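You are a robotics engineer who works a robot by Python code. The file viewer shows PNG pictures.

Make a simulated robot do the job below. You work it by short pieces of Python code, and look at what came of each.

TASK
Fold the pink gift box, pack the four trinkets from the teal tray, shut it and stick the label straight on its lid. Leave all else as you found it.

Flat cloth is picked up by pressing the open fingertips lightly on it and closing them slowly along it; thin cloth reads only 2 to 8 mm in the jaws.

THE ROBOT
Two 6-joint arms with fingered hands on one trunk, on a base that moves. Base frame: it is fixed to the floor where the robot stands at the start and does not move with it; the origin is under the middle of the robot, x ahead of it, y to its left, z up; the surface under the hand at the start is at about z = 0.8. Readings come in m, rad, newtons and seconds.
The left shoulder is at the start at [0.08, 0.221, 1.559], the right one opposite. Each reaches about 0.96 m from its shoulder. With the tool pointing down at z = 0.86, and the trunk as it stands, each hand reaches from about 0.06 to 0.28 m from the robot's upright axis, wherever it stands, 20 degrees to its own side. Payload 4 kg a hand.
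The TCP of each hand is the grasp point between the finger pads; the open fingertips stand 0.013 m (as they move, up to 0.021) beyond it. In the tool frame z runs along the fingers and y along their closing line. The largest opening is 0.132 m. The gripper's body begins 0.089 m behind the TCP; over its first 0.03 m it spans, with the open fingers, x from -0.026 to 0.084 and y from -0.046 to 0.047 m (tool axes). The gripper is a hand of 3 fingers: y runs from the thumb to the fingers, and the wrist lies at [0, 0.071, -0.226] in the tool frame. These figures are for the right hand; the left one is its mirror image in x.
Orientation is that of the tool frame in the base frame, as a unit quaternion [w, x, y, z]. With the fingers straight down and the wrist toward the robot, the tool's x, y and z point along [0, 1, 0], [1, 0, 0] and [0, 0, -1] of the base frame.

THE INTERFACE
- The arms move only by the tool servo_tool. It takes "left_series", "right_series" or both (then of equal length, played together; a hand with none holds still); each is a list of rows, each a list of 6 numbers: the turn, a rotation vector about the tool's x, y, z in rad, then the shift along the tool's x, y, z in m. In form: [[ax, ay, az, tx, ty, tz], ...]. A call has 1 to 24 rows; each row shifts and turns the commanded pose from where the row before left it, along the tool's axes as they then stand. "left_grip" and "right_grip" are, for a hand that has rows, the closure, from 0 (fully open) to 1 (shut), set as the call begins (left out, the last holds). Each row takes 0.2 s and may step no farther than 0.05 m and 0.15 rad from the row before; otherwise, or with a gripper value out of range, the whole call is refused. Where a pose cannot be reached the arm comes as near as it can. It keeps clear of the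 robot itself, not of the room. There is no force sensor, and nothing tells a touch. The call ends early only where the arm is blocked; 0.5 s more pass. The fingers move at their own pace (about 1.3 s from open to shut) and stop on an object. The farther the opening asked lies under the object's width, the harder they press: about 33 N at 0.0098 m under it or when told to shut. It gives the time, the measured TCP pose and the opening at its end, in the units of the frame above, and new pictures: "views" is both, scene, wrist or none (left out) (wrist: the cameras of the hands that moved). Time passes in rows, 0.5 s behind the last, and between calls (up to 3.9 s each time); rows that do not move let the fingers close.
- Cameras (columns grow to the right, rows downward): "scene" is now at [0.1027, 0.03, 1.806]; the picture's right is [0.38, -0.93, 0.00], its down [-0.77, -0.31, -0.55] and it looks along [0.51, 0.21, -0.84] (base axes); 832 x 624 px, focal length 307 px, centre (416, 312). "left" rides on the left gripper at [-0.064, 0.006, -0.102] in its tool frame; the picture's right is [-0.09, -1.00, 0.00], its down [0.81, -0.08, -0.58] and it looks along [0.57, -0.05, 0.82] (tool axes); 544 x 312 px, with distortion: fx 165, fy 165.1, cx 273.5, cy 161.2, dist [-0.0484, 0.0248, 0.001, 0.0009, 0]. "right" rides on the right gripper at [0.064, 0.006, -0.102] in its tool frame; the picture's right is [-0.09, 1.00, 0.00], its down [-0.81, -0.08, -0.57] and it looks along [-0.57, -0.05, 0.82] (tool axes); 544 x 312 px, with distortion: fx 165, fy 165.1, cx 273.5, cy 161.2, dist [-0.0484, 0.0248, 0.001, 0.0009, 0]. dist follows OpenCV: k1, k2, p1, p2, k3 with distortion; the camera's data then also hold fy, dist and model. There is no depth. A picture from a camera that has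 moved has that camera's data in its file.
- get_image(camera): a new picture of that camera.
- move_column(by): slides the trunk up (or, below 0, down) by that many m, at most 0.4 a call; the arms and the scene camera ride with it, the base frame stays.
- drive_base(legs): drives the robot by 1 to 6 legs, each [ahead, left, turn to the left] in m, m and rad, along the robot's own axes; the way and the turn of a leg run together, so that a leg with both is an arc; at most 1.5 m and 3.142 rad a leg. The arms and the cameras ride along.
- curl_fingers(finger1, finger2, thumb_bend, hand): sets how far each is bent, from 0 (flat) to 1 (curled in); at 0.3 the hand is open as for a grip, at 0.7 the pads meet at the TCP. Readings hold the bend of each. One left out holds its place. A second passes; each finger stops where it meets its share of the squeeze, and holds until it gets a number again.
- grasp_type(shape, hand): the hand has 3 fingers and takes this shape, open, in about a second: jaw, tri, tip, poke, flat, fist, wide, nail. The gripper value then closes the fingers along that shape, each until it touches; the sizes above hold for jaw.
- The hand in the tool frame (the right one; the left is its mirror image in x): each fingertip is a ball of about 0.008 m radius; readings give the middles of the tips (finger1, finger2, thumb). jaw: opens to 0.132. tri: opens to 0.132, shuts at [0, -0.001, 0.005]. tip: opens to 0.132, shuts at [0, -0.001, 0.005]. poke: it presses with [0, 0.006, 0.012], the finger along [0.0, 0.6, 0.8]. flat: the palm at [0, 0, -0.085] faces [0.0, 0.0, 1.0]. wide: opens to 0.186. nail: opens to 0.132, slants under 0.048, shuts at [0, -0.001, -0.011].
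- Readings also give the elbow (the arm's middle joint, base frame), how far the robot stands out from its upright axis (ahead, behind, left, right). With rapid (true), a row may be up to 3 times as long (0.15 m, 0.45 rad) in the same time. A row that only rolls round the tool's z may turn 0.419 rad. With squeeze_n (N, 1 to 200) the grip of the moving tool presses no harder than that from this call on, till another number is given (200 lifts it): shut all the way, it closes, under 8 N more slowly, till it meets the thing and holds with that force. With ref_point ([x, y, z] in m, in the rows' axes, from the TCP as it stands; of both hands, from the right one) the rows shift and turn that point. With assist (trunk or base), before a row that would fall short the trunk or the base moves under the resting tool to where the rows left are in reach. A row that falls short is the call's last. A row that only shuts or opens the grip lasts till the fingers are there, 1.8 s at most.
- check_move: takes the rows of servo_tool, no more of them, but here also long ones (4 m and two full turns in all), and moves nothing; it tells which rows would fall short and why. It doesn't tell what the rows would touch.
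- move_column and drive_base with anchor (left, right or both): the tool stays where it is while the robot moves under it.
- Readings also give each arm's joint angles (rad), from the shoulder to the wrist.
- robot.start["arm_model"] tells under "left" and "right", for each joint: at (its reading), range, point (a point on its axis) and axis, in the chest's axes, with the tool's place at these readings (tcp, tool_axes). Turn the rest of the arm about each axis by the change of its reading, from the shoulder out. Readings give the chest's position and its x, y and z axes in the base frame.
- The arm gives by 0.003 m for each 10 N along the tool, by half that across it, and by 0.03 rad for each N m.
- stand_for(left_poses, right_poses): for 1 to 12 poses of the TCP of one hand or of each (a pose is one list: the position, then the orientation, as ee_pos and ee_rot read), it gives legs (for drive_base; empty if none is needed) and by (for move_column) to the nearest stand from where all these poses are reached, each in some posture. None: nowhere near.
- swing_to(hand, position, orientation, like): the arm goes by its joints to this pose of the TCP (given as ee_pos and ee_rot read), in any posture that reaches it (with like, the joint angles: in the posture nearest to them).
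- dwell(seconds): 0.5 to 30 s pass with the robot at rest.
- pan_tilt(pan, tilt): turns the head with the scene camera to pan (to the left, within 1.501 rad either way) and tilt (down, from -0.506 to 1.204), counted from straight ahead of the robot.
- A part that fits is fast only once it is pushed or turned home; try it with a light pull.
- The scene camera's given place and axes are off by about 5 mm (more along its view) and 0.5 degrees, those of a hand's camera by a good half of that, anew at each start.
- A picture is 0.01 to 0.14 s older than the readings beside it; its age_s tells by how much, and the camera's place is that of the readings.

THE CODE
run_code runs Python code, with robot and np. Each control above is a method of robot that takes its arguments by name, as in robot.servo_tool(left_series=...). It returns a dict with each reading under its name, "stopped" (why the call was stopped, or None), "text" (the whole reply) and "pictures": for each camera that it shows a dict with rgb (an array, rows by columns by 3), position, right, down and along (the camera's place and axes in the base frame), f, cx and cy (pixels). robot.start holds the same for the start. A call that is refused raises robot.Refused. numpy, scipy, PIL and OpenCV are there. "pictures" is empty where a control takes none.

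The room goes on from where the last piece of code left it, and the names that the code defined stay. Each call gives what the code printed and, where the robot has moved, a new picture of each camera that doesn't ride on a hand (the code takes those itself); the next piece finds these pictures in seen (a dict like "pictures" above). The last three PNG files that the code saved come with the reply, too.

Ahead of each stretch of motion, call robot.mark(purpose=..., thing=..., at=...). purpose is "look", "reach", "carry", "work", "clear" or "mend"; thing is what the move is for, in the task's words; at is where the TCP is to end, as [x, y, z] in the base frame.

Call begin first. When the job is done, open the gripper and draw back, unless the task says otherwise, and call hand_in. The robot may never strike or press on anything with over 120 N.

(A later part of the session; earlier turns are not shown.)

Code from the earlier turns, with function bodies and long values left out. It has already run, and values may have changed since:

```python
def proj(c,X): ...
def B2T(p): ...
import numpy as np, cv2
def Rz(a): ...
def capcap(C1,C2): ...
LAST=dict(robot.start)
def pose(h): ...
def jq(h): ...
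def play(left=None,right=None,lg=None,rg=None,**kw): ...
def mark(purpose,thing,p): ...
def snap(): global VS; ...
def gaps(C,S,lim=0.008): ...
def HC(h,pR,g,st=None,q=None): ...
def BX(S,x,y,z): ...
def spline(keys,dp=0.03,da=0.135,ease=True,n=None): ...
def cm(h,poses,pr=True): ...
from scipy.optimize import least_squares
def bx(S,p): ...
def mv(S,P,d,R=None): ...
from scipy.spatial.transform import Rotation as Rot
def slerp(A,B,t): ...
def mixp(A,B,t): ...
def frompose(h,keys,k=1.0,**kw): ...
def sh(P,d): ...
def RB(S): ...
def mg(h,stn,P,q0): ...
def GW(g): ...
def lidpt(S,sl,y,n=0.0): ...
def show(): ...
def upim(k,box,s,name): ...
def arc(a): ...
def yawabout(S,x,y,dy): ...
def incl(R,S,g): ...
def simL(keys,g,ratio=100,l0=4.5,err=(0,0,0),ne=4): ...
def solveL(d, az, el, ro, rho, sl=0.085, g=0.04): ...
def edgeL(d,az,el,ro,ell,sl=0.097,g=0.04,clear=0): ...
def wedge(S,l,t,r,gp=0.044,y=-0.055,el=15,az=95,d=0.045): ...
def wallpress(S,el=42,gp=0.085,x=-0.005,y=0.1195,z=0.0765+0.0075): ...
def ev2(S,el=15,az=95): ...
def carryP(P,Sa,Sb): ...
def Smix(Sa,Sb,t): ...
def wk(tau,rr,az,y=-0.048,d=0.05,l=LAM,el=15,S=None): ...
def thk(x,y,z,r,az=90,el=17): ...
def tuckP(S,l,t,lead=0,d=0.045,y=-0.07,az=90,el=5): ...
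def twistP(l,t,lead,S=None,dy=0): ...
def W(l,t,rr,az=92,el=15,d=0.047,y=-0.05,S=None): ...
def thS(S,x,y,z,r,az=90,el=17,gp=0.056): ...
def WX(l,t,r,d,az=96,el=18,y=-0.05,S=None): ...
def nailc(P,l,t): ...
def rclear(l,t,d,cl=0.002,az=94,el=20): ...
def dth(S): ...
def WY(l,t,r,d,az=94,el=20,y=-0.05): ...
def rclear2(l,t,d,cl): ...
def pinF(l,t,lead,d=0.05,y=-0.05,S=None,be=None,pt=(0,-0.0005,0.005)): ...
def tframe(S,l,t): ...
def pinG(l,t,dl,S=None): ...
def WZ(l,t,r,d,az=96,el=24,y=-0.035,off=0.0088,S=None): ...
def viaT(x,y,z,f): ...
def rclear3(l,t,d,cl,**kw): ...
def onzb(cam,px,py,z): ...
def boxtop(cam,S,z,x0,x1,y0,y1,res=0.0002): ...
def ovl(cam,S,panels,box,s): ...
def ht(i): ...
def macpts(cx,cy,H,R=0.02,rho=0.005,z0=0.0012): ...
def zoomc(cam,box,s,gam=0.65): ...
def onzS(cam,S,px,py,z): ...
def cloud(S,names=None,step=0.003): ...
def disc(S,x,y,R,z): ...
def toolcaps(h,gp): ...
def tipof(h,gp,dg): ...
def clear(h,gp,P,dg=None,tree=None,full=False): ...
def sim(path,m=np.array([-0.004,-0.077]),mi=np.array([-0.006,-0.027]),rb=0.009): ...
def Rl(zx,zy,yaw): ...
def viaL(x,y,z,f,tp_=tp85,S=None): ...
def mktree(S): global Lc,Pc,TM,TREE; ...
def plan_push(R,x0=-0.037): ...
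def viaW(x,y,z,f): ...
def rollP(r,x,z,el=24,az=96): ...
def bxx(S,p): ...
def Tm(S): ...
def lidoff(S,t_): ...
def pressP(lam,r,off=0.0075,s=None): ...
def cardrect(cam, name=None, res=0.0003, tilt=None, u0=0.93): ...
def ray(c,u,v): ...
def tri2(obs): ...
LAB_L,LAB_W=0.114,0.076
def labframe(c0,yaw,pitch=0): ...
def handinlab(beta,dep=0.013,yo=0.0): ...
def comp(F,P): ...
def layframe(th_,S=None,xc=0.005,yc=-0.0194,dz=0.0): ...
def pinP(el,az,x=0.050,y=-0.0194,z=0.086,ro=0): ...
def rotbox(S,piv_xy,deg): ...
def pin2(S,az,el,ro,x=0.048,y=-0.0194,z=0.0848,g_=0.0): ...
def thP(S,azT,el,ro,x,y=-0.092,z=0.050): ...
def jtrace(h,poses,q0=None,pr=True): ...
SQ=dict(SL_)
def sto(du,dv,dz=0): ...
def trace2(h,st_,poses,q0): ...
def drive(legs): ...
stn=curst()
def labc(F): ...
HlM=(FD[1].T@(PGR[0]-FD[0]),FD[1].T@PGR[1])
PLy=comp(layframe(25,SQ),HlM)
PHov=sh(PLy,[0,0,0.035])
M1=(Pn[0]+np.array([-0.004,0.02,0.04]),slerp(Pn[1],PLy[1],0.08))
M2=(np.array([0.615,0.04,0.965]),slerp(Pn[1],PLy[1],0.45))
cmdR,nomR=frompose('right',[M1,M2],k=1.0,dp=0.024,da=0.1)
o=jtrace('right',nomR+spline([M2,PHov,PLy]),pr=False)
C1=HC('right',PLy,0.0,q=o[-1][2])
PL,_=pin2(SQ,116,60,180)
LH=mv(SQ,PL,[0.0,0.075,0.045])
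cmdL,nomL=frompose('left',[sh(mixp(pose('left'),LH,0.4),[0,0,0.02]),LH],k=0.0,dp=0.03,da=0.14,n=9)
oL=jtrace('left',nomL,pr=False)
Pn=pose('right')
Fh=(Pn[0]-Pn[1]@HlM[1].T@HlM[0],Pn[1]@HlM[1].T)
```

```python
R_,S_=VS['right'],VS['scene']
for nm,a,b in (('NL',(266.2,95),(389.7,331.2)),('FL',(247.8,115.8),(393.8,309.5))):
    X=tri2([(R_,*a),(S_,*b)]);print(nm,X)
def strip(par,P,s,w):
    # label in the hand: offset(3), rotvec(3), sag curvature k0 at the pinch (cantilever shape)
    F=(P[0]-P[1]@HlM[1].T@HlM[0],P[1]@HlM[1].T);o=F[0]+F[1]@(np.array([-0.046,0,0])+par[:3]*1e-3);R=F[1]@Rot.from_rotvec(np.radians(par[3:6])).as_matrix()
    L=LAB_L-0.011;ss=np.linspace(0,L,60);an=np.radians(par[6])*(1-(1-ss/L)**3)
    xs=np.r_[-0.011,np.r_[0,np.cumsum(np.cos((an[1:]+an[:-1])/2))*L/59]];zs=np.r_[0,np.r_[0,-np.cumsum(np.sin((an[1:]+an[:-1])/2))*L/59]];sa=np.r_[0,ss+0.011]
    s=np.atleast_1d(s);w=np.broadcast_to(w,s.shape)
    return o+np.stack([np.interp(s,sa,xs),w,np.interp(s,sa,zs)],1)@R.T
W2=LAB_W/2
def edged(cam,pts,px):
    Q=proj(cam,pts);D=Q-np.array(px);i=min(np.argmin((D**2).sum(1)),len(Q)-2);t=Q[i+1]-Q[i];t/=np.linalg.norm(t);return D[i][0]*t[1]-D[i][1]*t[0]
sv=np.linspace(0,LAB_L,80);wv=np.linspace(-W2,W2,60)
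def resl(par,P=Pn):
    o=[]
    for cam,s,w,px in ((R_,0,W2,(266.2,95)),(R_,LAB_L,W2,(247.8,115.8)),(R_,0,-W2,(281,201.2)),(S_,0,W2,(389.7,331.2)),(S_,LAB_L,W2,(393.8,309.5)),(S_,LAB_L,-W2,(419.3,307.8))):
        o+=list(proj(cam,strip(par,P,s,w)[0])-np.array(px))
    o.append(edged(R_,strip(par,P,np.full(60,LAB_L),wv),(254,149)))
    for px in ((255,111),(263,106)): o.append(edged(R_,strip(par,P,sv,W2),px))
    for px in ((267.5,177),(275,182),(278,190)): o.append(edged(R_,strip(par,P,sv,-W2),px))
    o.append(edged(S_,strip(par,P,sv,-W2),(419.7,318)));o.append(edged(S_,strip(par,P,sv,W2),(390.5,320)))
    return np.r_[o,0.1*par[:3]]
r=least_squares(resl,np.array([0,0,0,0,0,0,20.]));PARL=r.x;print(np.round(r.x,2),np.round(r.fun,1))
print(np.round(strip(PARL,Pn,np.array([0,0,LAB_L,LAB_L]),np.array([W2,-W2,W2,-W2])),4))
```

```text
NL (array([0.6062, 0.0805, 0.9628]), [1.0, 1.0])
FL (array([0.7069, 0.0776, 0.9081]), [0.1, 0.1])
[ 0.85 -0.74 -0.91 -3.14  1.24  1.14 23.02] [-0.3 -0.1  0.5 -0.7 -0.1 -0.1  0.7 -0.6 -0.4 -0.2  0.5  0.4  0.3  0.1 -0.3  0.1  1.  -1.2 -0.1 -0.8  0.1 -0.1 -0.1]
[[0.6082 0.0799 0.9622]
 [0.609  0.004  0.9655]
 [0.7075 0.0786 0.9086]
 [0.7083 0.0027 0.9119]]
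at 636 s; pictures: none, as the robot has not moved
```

```python
L_=VS['left']
def lidE(S,k):
    t=np.linspace(0,1,80)
    if k=='L': a,b=lidpt(S,0,HW),lidpt(S,0.15,HW)
    if k=='R': a,b=lidpt(S,0,-HW),lidpt(S,0.15,-HW)
    if k=='B': a,b=lidpt(S,-0.001,HW),lidpt(S,-0.001,-HW)
    if k=='F': a,b=lidpt(S,0.1505,HW),lidpt(S,0.1505,-HW)
    return a+(b-a)*t[:,None]+np.array([0,0,0.0005])
pk=[('L',(181,66)),('L',(170,100)),('L',(160,135)),('L',(151,170)),('B',(200,59.5)),('B',(250,87.5)),('B',(300,114.5)),('B',(330,131)),('F',(215,208.7)),('F',(250,208)),('F',(285,207)),('R',(329,141)),('R',(320,155)),('R',(301,183)),('R',(288,205))]
def rs(x):
    global HW
    HW=0.11+x[4]*1e-3*0
    S=dict(SQ);S['u']+=x[0]*1e-3;S['v']+=x[1]*1e-3;S['yaw']+=x[2];S['z']+=x[3]*1e-3
    return np.r_[[edged(L_,lidE(S,k),p) for k,p in pk],0.3*x[3],x[4]]
r=least_squares(rs,np.zeros(5));print(np.round(r.x,2),np.round(r.fun,1));HW=0.11
def tabframe(P,par):
    F=(P[0]-P[1]@HlM[1].T@HlM[0],P[1]@HlM[1].T);return F[0]+F[1]@(np.array([-0.046,0,0])+par[:3]*1e-3),F[1]@Rot.from_rotvec(np.radians(par[3:6])).as_matrix()
T0=tabframe(Pn,PARL);HT0=(T0[1].T@(Pn[0]-T0[0]),T0[1].T@Pn[1])   # hand in the frame of the pinched strip
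YC=-0.0194
def layP(S,x,h,th_,y=YC,yaw=0,roll=0): return comp((BX(S,x,y,0.0765+h),RB(S)@Rz(yaw)@Rot.from_euler('y',th_,degrees=True).as_matrix()@Rot.from_euler('x',roll,degrees=True).as_matrix()),HT0)
for th_ in (5,12,20,30,40,50):
    o=[]
    for h in (0.05,0.04,0.03,0.02):
        P=layP(SQ,-0.034,h,th_);m_,q_=mg('right',stn,P,[-0.78,0.39,1.3,-0.07,-1.2,0.53]);G=gaps(HC('right',P,0.0,q=q_),SQ,0.03)
        k=min(G,key=G.get) if G else None;o.append((h,round(m_,2),k,round(float(G[k]),4) if k else None))
    print(th_,o)
```

```text
[-1.6   0.17 -0.72  1.07  0.  ] [-0.6  0.3  0.2 -0.6 -0.3  0.1 -0.6 -1.1  1.2  1.2  0.9  0.8  0.8  1.4  0.2  0.3  0. ]
5 [(0.05, 1.0, ('th0', 'F'), 0.0045), (0.04, 1.0, ('th0', 'F'), -0.0046), (0.03, 1.0, ('th1', 'F'), -0.0095), (0.02, 1.0, ('th1', 'F'), -0.0095)]
12 [(0.05, 1.02, ('th0', 'F'), 0.0124), (0.04, 1.02, ('th0', 'F'), 0.0035), (0.03, 1.02, ('th1', 'F'), -0.0048), (0.02, 1.02, ('th1', 'F'), -0.0095)]
20 [(0.05, 0.93, ('th1', 'lid'), 0.0215), (0.04, 0.96, ('th1', 'lid'), 0.0117), (0.03, 0.99, ('th1', 'lid'), 0.002), (0.02, 1.02, ('th1', 'lid'), -0.0075)]
30 [(0.05, 0.76, ('th1', 'lid'), 0.0286), (0.04, 0.79, ('th1', 'lid'), 0.0186), (0.03, 0.82, ('th1', 'lid'), 0.0086), (0.02, 0.85, ('th1', 'lid'), -0.0014)]
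40 [(0.05, 0.61, None, None), (0.04, 0.64, ('th1', 'lid'), 0.0244), (0.03, 0.67, ('th1', 'lid'), 0.0144), (0.02, 0.7, ('th1', 'lid'), 0.0044)]
50 [(0.05, 0.49, None, None), (0.04, 0.51, ('th2', 'lid'), 0.0269), (0.03, 0.54, ('th2', 'lid'), 0.0169), (0.02, 0.57, ('th2', 'lid'), 0.0069)]
at 636 s; pictures: none, as the robot has not moved
```

```python
SQ.update(u=0.772,v=0.2614,yaw=-6.2)
XF=0.0062+LAB_L/2
def cornersB(P,par=None,S=None):
    par=PARL if par is None else par;S=S or SQ
    return np.array([bx(S,p) for p in strip(par,P,np.array([0,0,LAB_L,LAB_L]),np.array([W2,-W2,W2,-W2]))])
def touchP(th_,dz,par=None):
    P=layP(SQ,-0.02,0.05,th_);cb=cornersB(P,par);f=cb[2:].mean(0)
    return mv(SQ,P,[XF-f[0],YC-f[1],0.0768+dz-f[2]])
PH=touchP(12,0.011);print(np.round(cornersB(PH),4))
cmd,nom=frompose('right',[mv(SQ,(PH[0],slerp(Pn[1],PH[1],0.75)),[-0.012,-0.055,0.016]),PH],k=0.6,dp=0.028,da=0.1)
o=jtrace('right',nom,pr=False);print(len(cmd),min(x[0] for x in o))
for P in nom: print(np.round(cornersB(P)[2],3),end=' ')
print(gaps(HC('right',PH,0.0,q=o[-1][2]),SQ,0.03),capcap(HC('right',PH,0.0,q=o[-1][2]),HC('left',pose('left'),0.02,q=np.array(jq('left')))))
if cm('right',cmd):
    mark('carry','label',PH[0]);play(right=cmd)
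    snap();upim('right',(150,40,420,280),5,'a.png');upim('scene',(285,250,395,345),12,'c.png');upim('left',(140,30,380,260),6,'b.png')
    print(np.round(cornersB(pose('right')),4))
    for k in ('left','right','scene'): print(k,np.round(proj(VS[k],strip(PARL,pose('right'),np.array([0,0,LAB_L,LAB_L]),np.array([W2,-W2,W2,-W2]))),1).tolist())
```

```text
[[-0.0368  0.0186  0.1401]
 [-0.0368 -0.0574  0.1401]
 [ 0.0632  0.0186  0.0878]
 [ 0.0632 -0.0574  0.0878]]
10 0.5227253233601976
[-0.034 -0.177  0.107] [-0.017 -0.156  0.107] [-0.001 -0.135  0.107] [ 0.013 -0.112  0.107] [ 0.026 -0.09   0.106] [ 0.037 -0.066  0.105] [ 0.047 -0.042  0.104] [ 0.055 -0.017  0.1  ] [0.061 0.007 0.092] [0.063 0.019 0.088] {('th0', 'F'): np.float64(0.020759201580199792), ('th0', 'lid'): np.float64(0.020399061886708047), ('th0', 'T'): np.float64(0.02145304530535497), ('th1', 'F'): np.float64(0.02225920158019979), ('th1', 'lid'): np.float64(0.02146581164585816), ('th1', 'T'): np.float64(0.02295304530535497)} (np.float64(0.072), 'wrist', 'elbow')
   CM: every row is in reach
left p [0.8286 0.3056 0.9441] err mm [ 0.8 -2.1  3. ] deg [ 0.   0.2 -0.1] gap 0.0 q [ 0.4   0.68  0.92  1.22 -1.61  1.58]
right p [0.737  0.2417 0.9414] err mm [-1.3 -2.5 -0.9] deg [-0.2  0.1 -0.1] gap 0.0 q [-0.84  0.33  1.31 -0.32 -0.98  0.68]
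[[-0.0374  0.0178  0.1403]
 [-0.0376 -0.0582  0.1406]
 [ 0.0625  0.0173  0.0877]
 [ 0.0623 -0.0587  0.088 ]]
left [[253.8, 228.2], [299.5, 222.4], [273.9, 122.6], [314.4, 140.4]]
right [[267.4, 96.2], [282.3, 202.3], [249.3, 115.7], [258.2, 171.1]]
scene [[321.0, 294.8], [347.3, 297.0], [333.9, 278.8], [357.6, 280.7]]
at 639 s; pictures: scene, a.png, c.png, b.png
```

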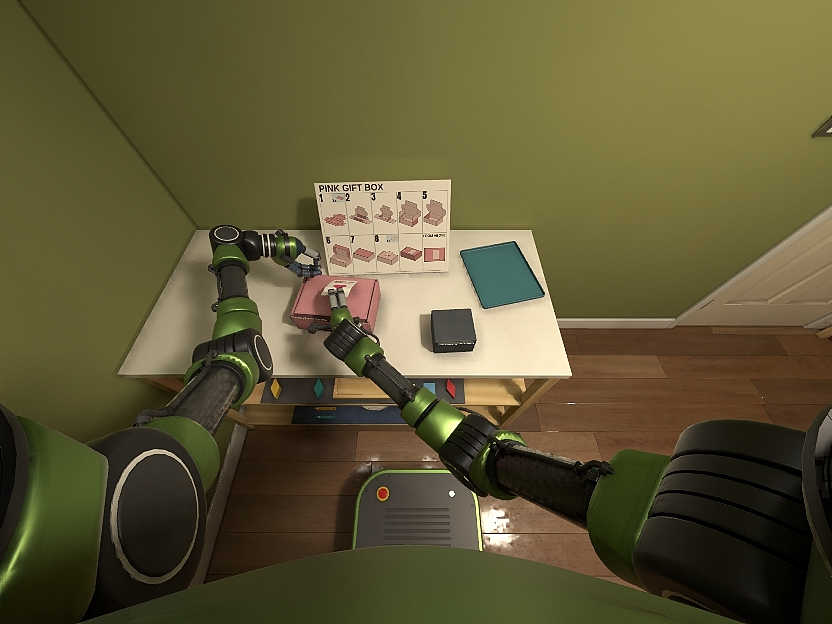

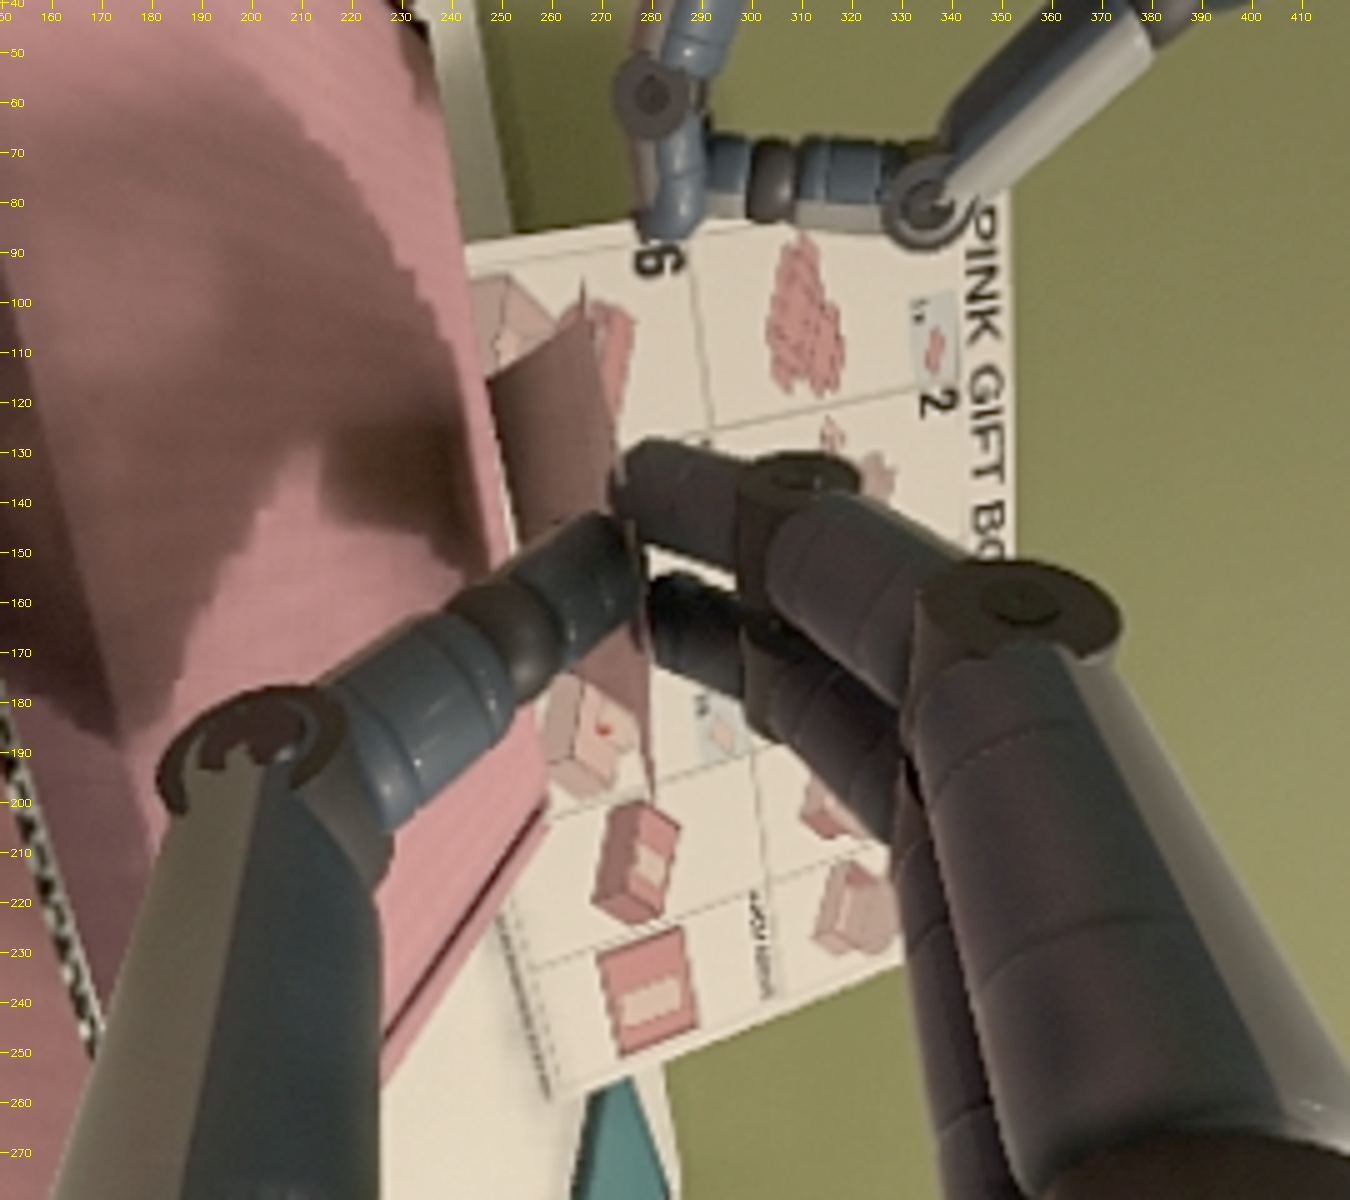

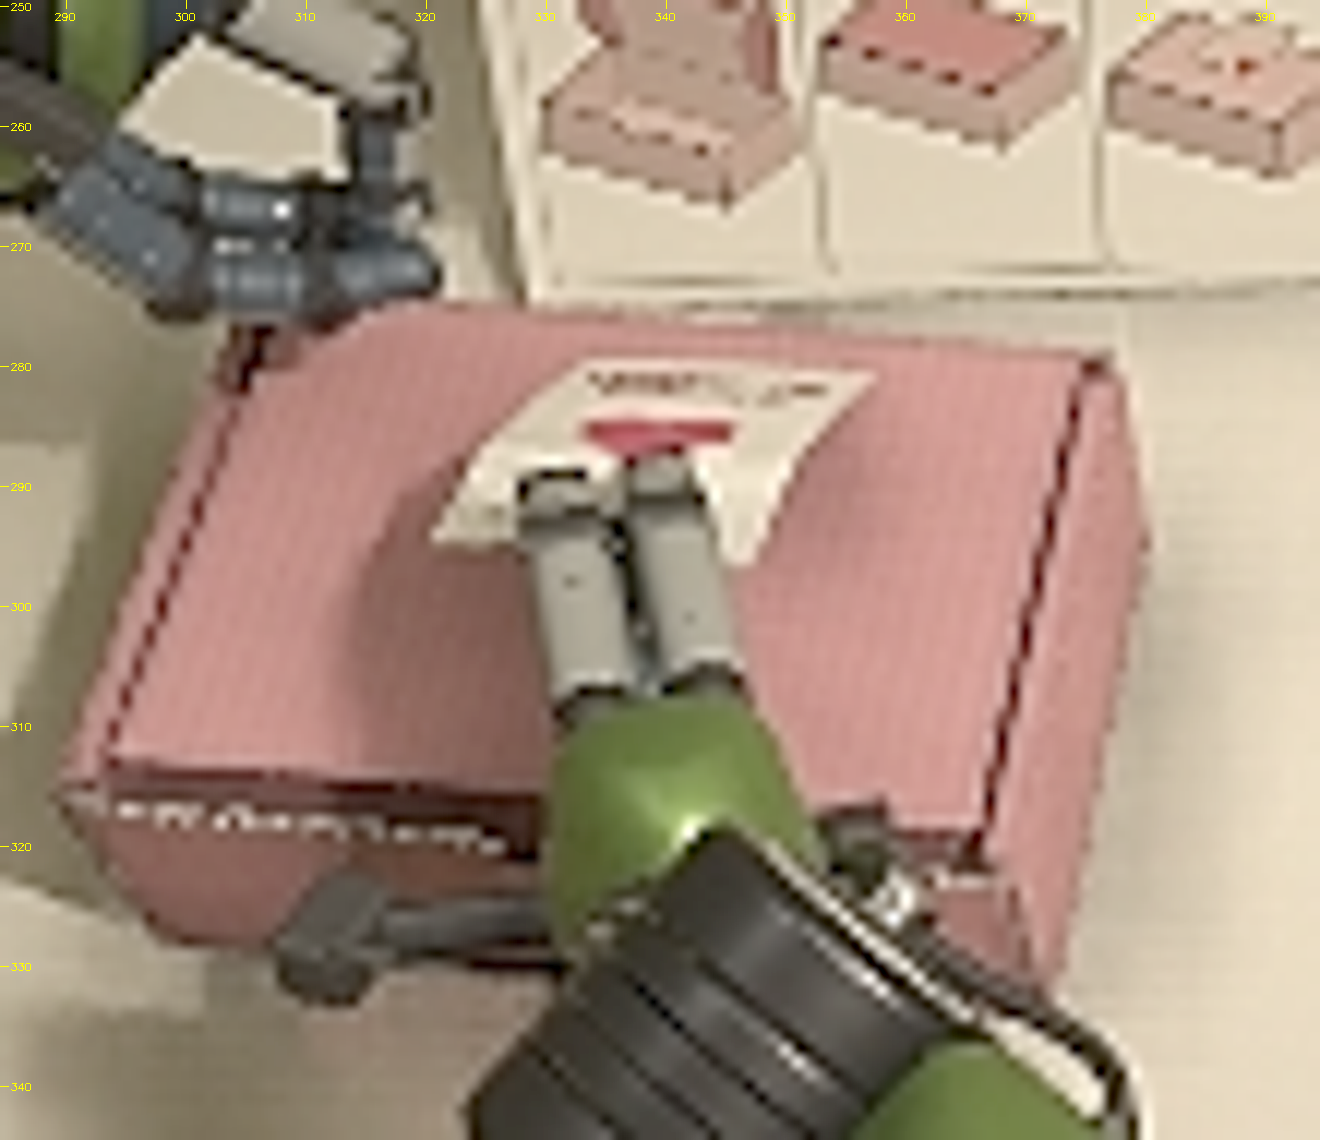

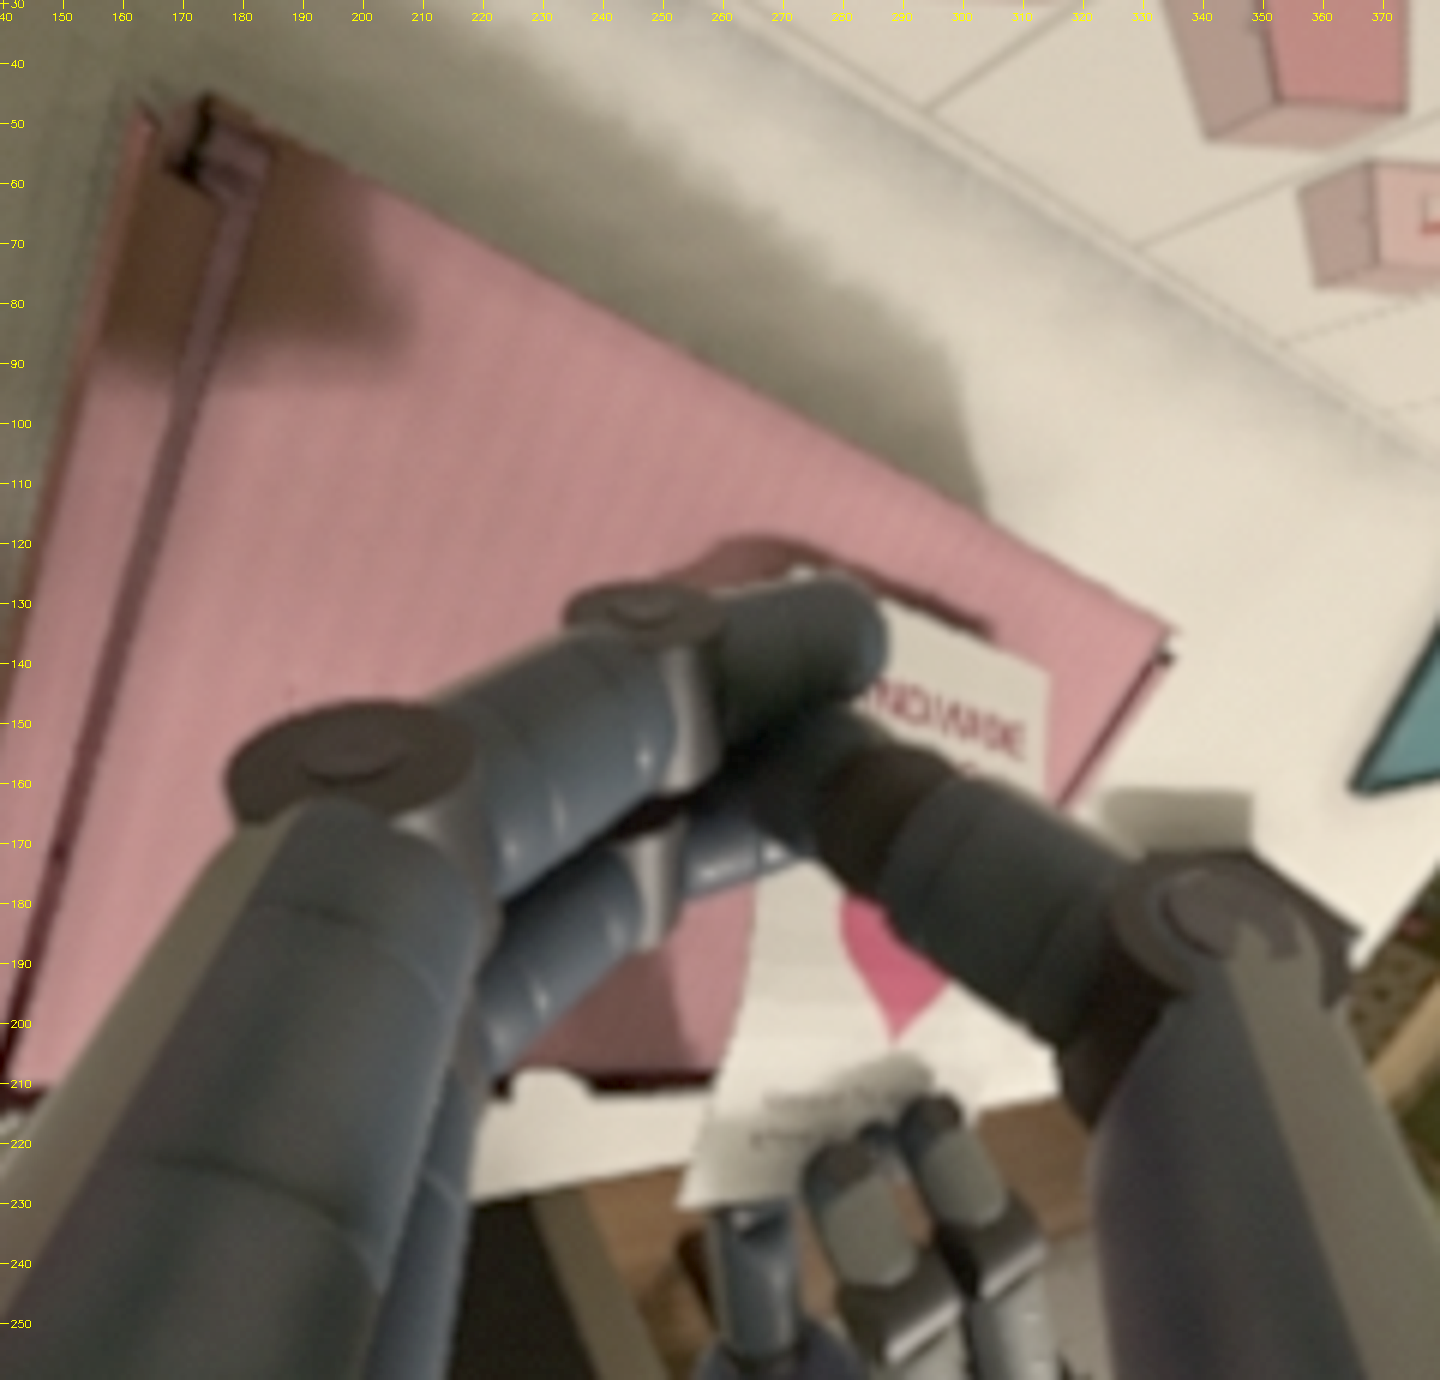

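```python
R_,S_,L_=VS['right'],VS['scene'],VS['left'];Pn=pose('right')
labp=[('right',0,W2,(266.2,95)),('right',LAB_L,W2,(247.6,115.8)),('right',0,-W2,(280.7,200.5)),('scene',0,W2,(320.3,294.8)),('scene',0,-W2,(347,296.6)),('scene',LAB_L,W2,(333.3,279.2)),('scene',LAB_L,-W2,(357.8,280.6)),('left',LAB_L,W2,(272.3,123.5)),('left',LAB_L,-W2,(314.3,141.2)),('left',0,W2,(252.5,230.7))]
labe=[('left','L',(265,180)),('left','L',(262,203)),('left','R',(314.3,160)),('left','F',(290,130.7)),('right','F',(253.5,148))]
lide=[('left','L',(181.5,66)),('left','L',(171,100)),('left','L',(161,135)),('left','L',(151.5,170)),('left','B',(200,59.5)),('left','B',(250,87.5)),('left','B',(300,114.5)),('left','B',(330,131)),('left','F',(228,207.7)),('left','F',(256,207.8)),('left','R',(329,141)),('left','R',(320,155)),
 ('scene','B',(325,274.9)),('scene','B',(370,278.6)),('scene','F',(297,313)),('scene','F',(325,315.5)),('scene','F',(364,318.8)),('scene','L',(301.5,292)),('scene','L',(295.5,309)),('scene','R',(373.2,285)),('scene','R',(366.7,315)),
 ('right','B',(235,47)),('right','B',(243,88)),('right','B',(250.5,140)),('right','B',(258.3,195)),('right','R',(255,207)),('right','R',(228,244)),('right','F',(156,125)),('right','F',(173.5,187))]
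def jointfit(labp,labe,lide,Pn,par0):
    ix={'right':0,'scene':1,'left':2}
    def unpack(x):
        S=dict(SQ);S['u']+=x[7]*1e-3;S['v']+=x[8]*1e-3;S['yaw']+=x[9];return x[:7],S,x[10:].reshape(3,6)
    def W(k,pts,cc):
        cp=CAMP[k];d=cc[ix[k]];return cp+(np.atleast_2d(pts)-cp)@Rot.from_rotvec(np.radians(d[3:])).as_matrix().T+d[:3]*1e-3
    def f(x):
        par,S,cc=unpack(x);o=[]
        for k,s,w,px in labp: o+=list(proj(VS[k],W(k,strip(par,Pn,s,w),cc)[0])-np.array(px))
        for k,e,px in labe: o.append(edged(VS[k],W(k,strip(par,Pn,np.full(60,LAB_L),wv) if e=='F' else strip(par,Pn,sv,W2 if e=='L' else -W2),cc),px))
        for k,e,px in lide: o.append(edged(VS[k],W(k,lidE(S,e),cc),px))
        return np.r_[o,0.1*par[:3],(cc[:,:3]/4).ravel(),(cc[:,3:]/0.6).ravel()]
    r=least_squares(f,np.r_[par0,np.zeros(21)]);par,S,cc=unpack(r.x);print(np.round(r.x[:10],2));print(np.round(cc,2));print(np.round(r.fun[:-21],1));return par,S
CAMP={k:B2T@np.array(VS[k]['position']) for k in VS}
print({k:np.round(v,3) for k,v in CAMP.items()},np.round(Pn[0]+Pn[1]@np.array([0.064,0.006,-0.102]),3))
PAR2,SQ2=jointfit(labp,labe,lide,Pn,PARL)
print(np.round(cornersB(Pn,PAR2,SQ2),4));print(LAST['left_fingertips'],LAST['left_bend'])
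```

```text
Traceback (most recent call last):
  File "code567", line 20, in <module>
    CAMP={k:B2T@np.array(VS[k]['position']) for k in VS}
            ~~~^~~~~~~~~~~~~~~~~~~~~~~~~~~~
ValueError: matmul: Input operand 0 does not have enough dimensions (has 0, gufunc core with signature (n?,k),(k,m?)->(n?,m?) requires 1)
at 639 s; pictures: none, as the robot has not moved
```

```python
CAMP={k:np.array(B2T(np.array(VS[k]['position']))) for k in VS}
print({k:np.round(v,3) for k,v in CAMP.items()},np.round(Pn[0]+Pn[1]@np.array([0.064,0.006,-0.102]),3), {k:np.round(VS[k]['position'],3) for k in VS})
PAR2,SQ2=jointfit(labp,labe,lide,Pn,PARL)
print(np.round(cornersB(Pn,PAR2,SQ2),4));print(LAST['left_fingertips'],LAST['left_bend'])
```

```text
{'scene': array([0.218, 0.075, 1.65 ]), 'left': array([0.748, 0.582, 1.03 ]), 'right': array([0.536, 0.419, 0.969])} [0.624 0.272 0.971] {'scene': array([0.23 , 0.018, 1.65 ]), 'left': array([0.869, 0.379, 1.03 ]), 'right': array([0.623, 0.274, 0.969])}
[ 1.28  0.88 -0.85 -3.95  2.35  1.13 21.97  1.58 -0.43  0.01]
[[ 0.5  -0.14 -1.29  0.18 -0.18 -0.15]
 [ 0.59  0.32 -0.78 -0.02 -0.01  0.05]
 [-0.88 -0.06  2.22  0.09  0.34  0.03]]
[-0.6  0.1  0.5 -0.3  0.8  0.1  0.1 -0.1 -0.4 -0.   0.2 -0.3 -0.7 -0.1  0.2  0.  -0.3  0.1  0.4 -0.5 -0.9  0.4  1.5  0.3 -0.2 -0.6  0.   0.1 -0.1 -0.2  0.4 -0.1 -0.4  0.1  0.9  1.1  1.1 -0.1  0.  -0.1 -0.  -0.1 -0.1
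 -0.5  0.8  0.7  0.6 -1.1 -0.5  0.4 -0.9  0.4  0.8 -0.8]
[[-0.0386  0.0197  0.14  ]
 [-0.0386 -0.0563  0.1414]
 [ 0.061   0.0188  0.0867]
 [ 0.061  -0.0572  0.0881]]
[[-0.0119, -0.002, 0.0024], [0.0118, 0.0003, 0.0018], [0.0007, 0.0037, -0.0014]] [0.75, 0.74, 0.74]
at 639 s; pictures: none, as the robot has not moved
```

```python
from scipy.optimize import minimize
def elast(th_,h,N=16,sag=22.5,L=0.103,x0=None):
    ds=L/N;G=6*np.radians(sag)/np.cos(np.radians(12+0.6*sag))/L**3
    def shape(a): return np.cumsum(np.cos(a))*ds,h-np.cumsum(np.sin(a))*ds
    def E(a):
        x,z=shape(a);d=np.diff(np.r_[np.radians(th_),a]);wt=np.r_[2,np.ones(N-1)];zm=(np.r_[h,z[:-1]]+z)/2
        return (0.5*(wt*d**2).sum()/ds+G*zm.sum()*ds)*L
    r=minimize(E,np.full(N,np.radians(th_)) if x0 is None else x0,constraints=[{'type':'ineq','fun':lambda a:shape(a)[1]*100}],method='SLSQP',options=dict(maxiter=300,ftol=1e-12))
    x,z=shape(r.x);return x,z,np.degrees(r.x)
for th_,h in ((13,0.07),(13,0.052),(17,0.045),(22,0.039),(28,0.033),(34,0.028),(40,0.024),(44,0.022)):
    x,z,a=elast(th_,h);print(th_,h,'x %.4f'%x[-1],'z',np.round(z[1::2]*1000,1),'tip slope %.1f'%a[-1])
PAR1=PARL.copy();PARL=PAR2.copy();SQ=SQ2
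T0=tabframe(Pn,PARL);HT0=(T0[1].T@(Pn[0]-T0[0]),T0[1].T@Pn[1]);print(np.round(bx(SQ,T0[0]),4),np.round(Rot.from_matrix(RB(SQ).T@T0[1]).as_euler('ZYX',degrees=True),2))
```

```text
13 0.07 x 0.0894 z [66.3 61.2 55.2 48.6 41.7 34.5 27.2 19.9] tip slope 34.5
13 0.052 x 0.0894 z [48.3 43.2 37.2 30.6 23.7 16.5  9.2  1.9] tip slope 34.5
17 0.045 x 0.0925 z [40.7 35.6 30.  24.1 18.  12.   6.   0. ] tip slope 27.6
22 0.039 x 0.0953 z [34.  28.7 23.5 18.4 13.4  8.8  4.3  0. ] tip slope 19.5
28 0.033 x 0.0971 z [27.1 21.6 16.7 12.3  8.5  5.3  2.5  0. ] tip slope 11.2
34 0.028 x 0.0977 z [21.2 15.4 10.6  6.9  4.1  2.2  0.9  0. ] tip slope 4.0
40 0.024 x 0.0977 z [16.4 10.4  5.9  2.8  1.   0.2  0.   0. ] tip slope -0.0
44 0.022 x 0.0977 z [14.   8.   3.8  1.4  0.3  0.   0.   0. ] tip slope 0.0
[-0.0279 -0.0183  0.1382] [-0.21 13.24 -1.05]
at 639 s; pictures: none, as the robot has not moved
```

```python
keys=[layP(SQ,x,h,t) for t,h,x in ((13.2,0.0505,-0.0258),(17,0.045,-0.0293),(22,0.039,-0.0321),(28,0.033,-0.0339),(34,0.0285,-0.0345),(39,0.0255,-0.0345))]
cmd,nom=frompose('right',keys,k=1.0,dp=0.006,da=0.075)
o=jtrace('right',nom,pr=False);print(len(cmd),min(x[0] for x in o),np.round(o[-1][2],2))
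C1=HC('right',nom[-1],0.0,q=o[-1][2]);print(gaps(C1,SQ,0.02),capcap(C1,HC('left',pose('left'),0.0,q=np.array(jq('left')))))
for az in (108,116):
    PL,nt=pin2(SQ,az,60,180,x=0.046,g_=0.008);m2,q2=mg('left',stn,PL,jq('left'));print(az,round(m2,2),capcap(C1,HC('left',PL,0.008,q=q2)))
ok=cm('right',cmd)
```

```text
9 0.7167875162950343 [-0.75  0.44  1.25  0.09 -1.29  0.59]
{('th1', 'F'): np.float64(0.014406696741488824), ('th1', 'lid'): np.float64(0.00869010589810631), ('th1', 'T'): np.float64(0.011732269041668861), ('th2', 'F'): np.float64(0.01872651373462384), ('th2', 'lid'): np.float64(0.01019010589810631), ('th2', 'T'): np.float64(0.01323226904166886)} (np.float64(0.08), 'f12', 'f22')
108 0.42 (np.float64(0.045), 'f12', 'f21')
116 0.52 (np.float64(0.039), 'f12', 'f20')
   CM: every row is in reach
at 639 s; pictures: scene
```

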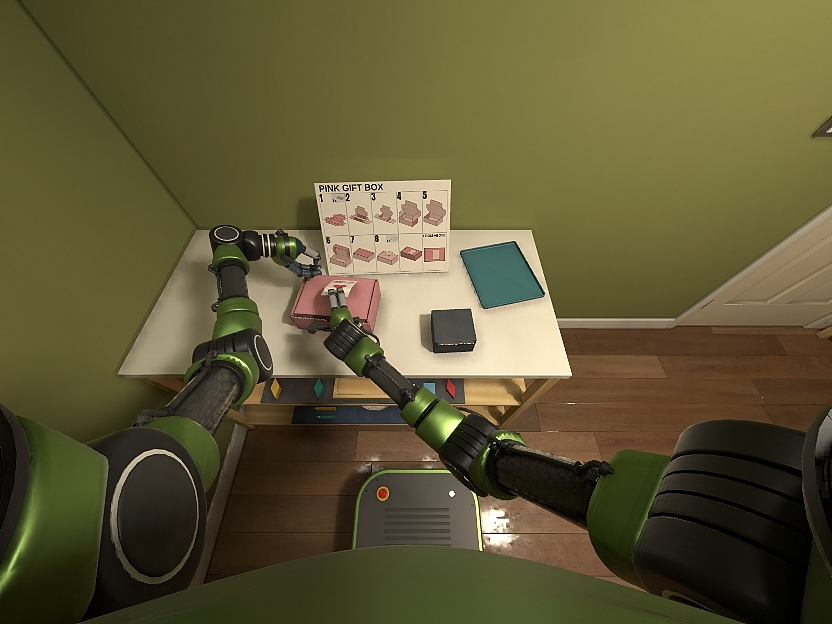

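```python
mark('carry','label',nom[-1][0]);play(right=cmd)
Pn=pose('right');T1=tabframe(Pn,PARL);print(np.round(bx(SQ,T1[0]),4),np.round(Rot.from_matrix(RB(SQ).T@T1[1]).as_euler('ZYX',degrees=True),2))
snap();upim('right',(150,40,420,280),5,'a.png');upim('scene',(285,250,395,345),12,'c.png');upim('left',(140,30,380,260),6,'b.png')
TG=np.array([BX(SQ,0.0062+sx*LAB_L/2,YC+sy*W2,0.0765) for sx,sy in ((-1,1),(-1,-1),(1,1),(1,-1))])
for k in VS: print(k,np.round(proj(VS[k],TG),1).tolist())
```

```text
left p [0.8286 0.3056 0.9441] err mm [ 0.8 -2.1  3. ] deg [ 0.   0.2 -0.1] gap 0.0 q [ 0.4   0.68  0.92  1.22 -1.61  1.58]
right p [0.7331 0.2404 0.9092] err mm [ 0.1 -3.3 -1. ] deg [-0.2  0.2 -0.1] gap 0.0 q [-0.75  0.43  1.27  0.09 -1.3   0.59]
[-0.033  -0.0201  0.1034] [-0.27 39.19 -0.29]
scene [[325.2, 310.2], [350.3, 312.3], [334.4, 280.1], [357.9, 282.0]]
left [[229.9, 195.9], [272.3, 197.0], [269.8, 117.0], [310.2, 135.4]]
right [[225.9, 102.5], [244.4, 196.7], [301.4, 104.3], [308.2, 162.5]]
at 641 s; pictures: scene, a.png, c.png, b.png
```

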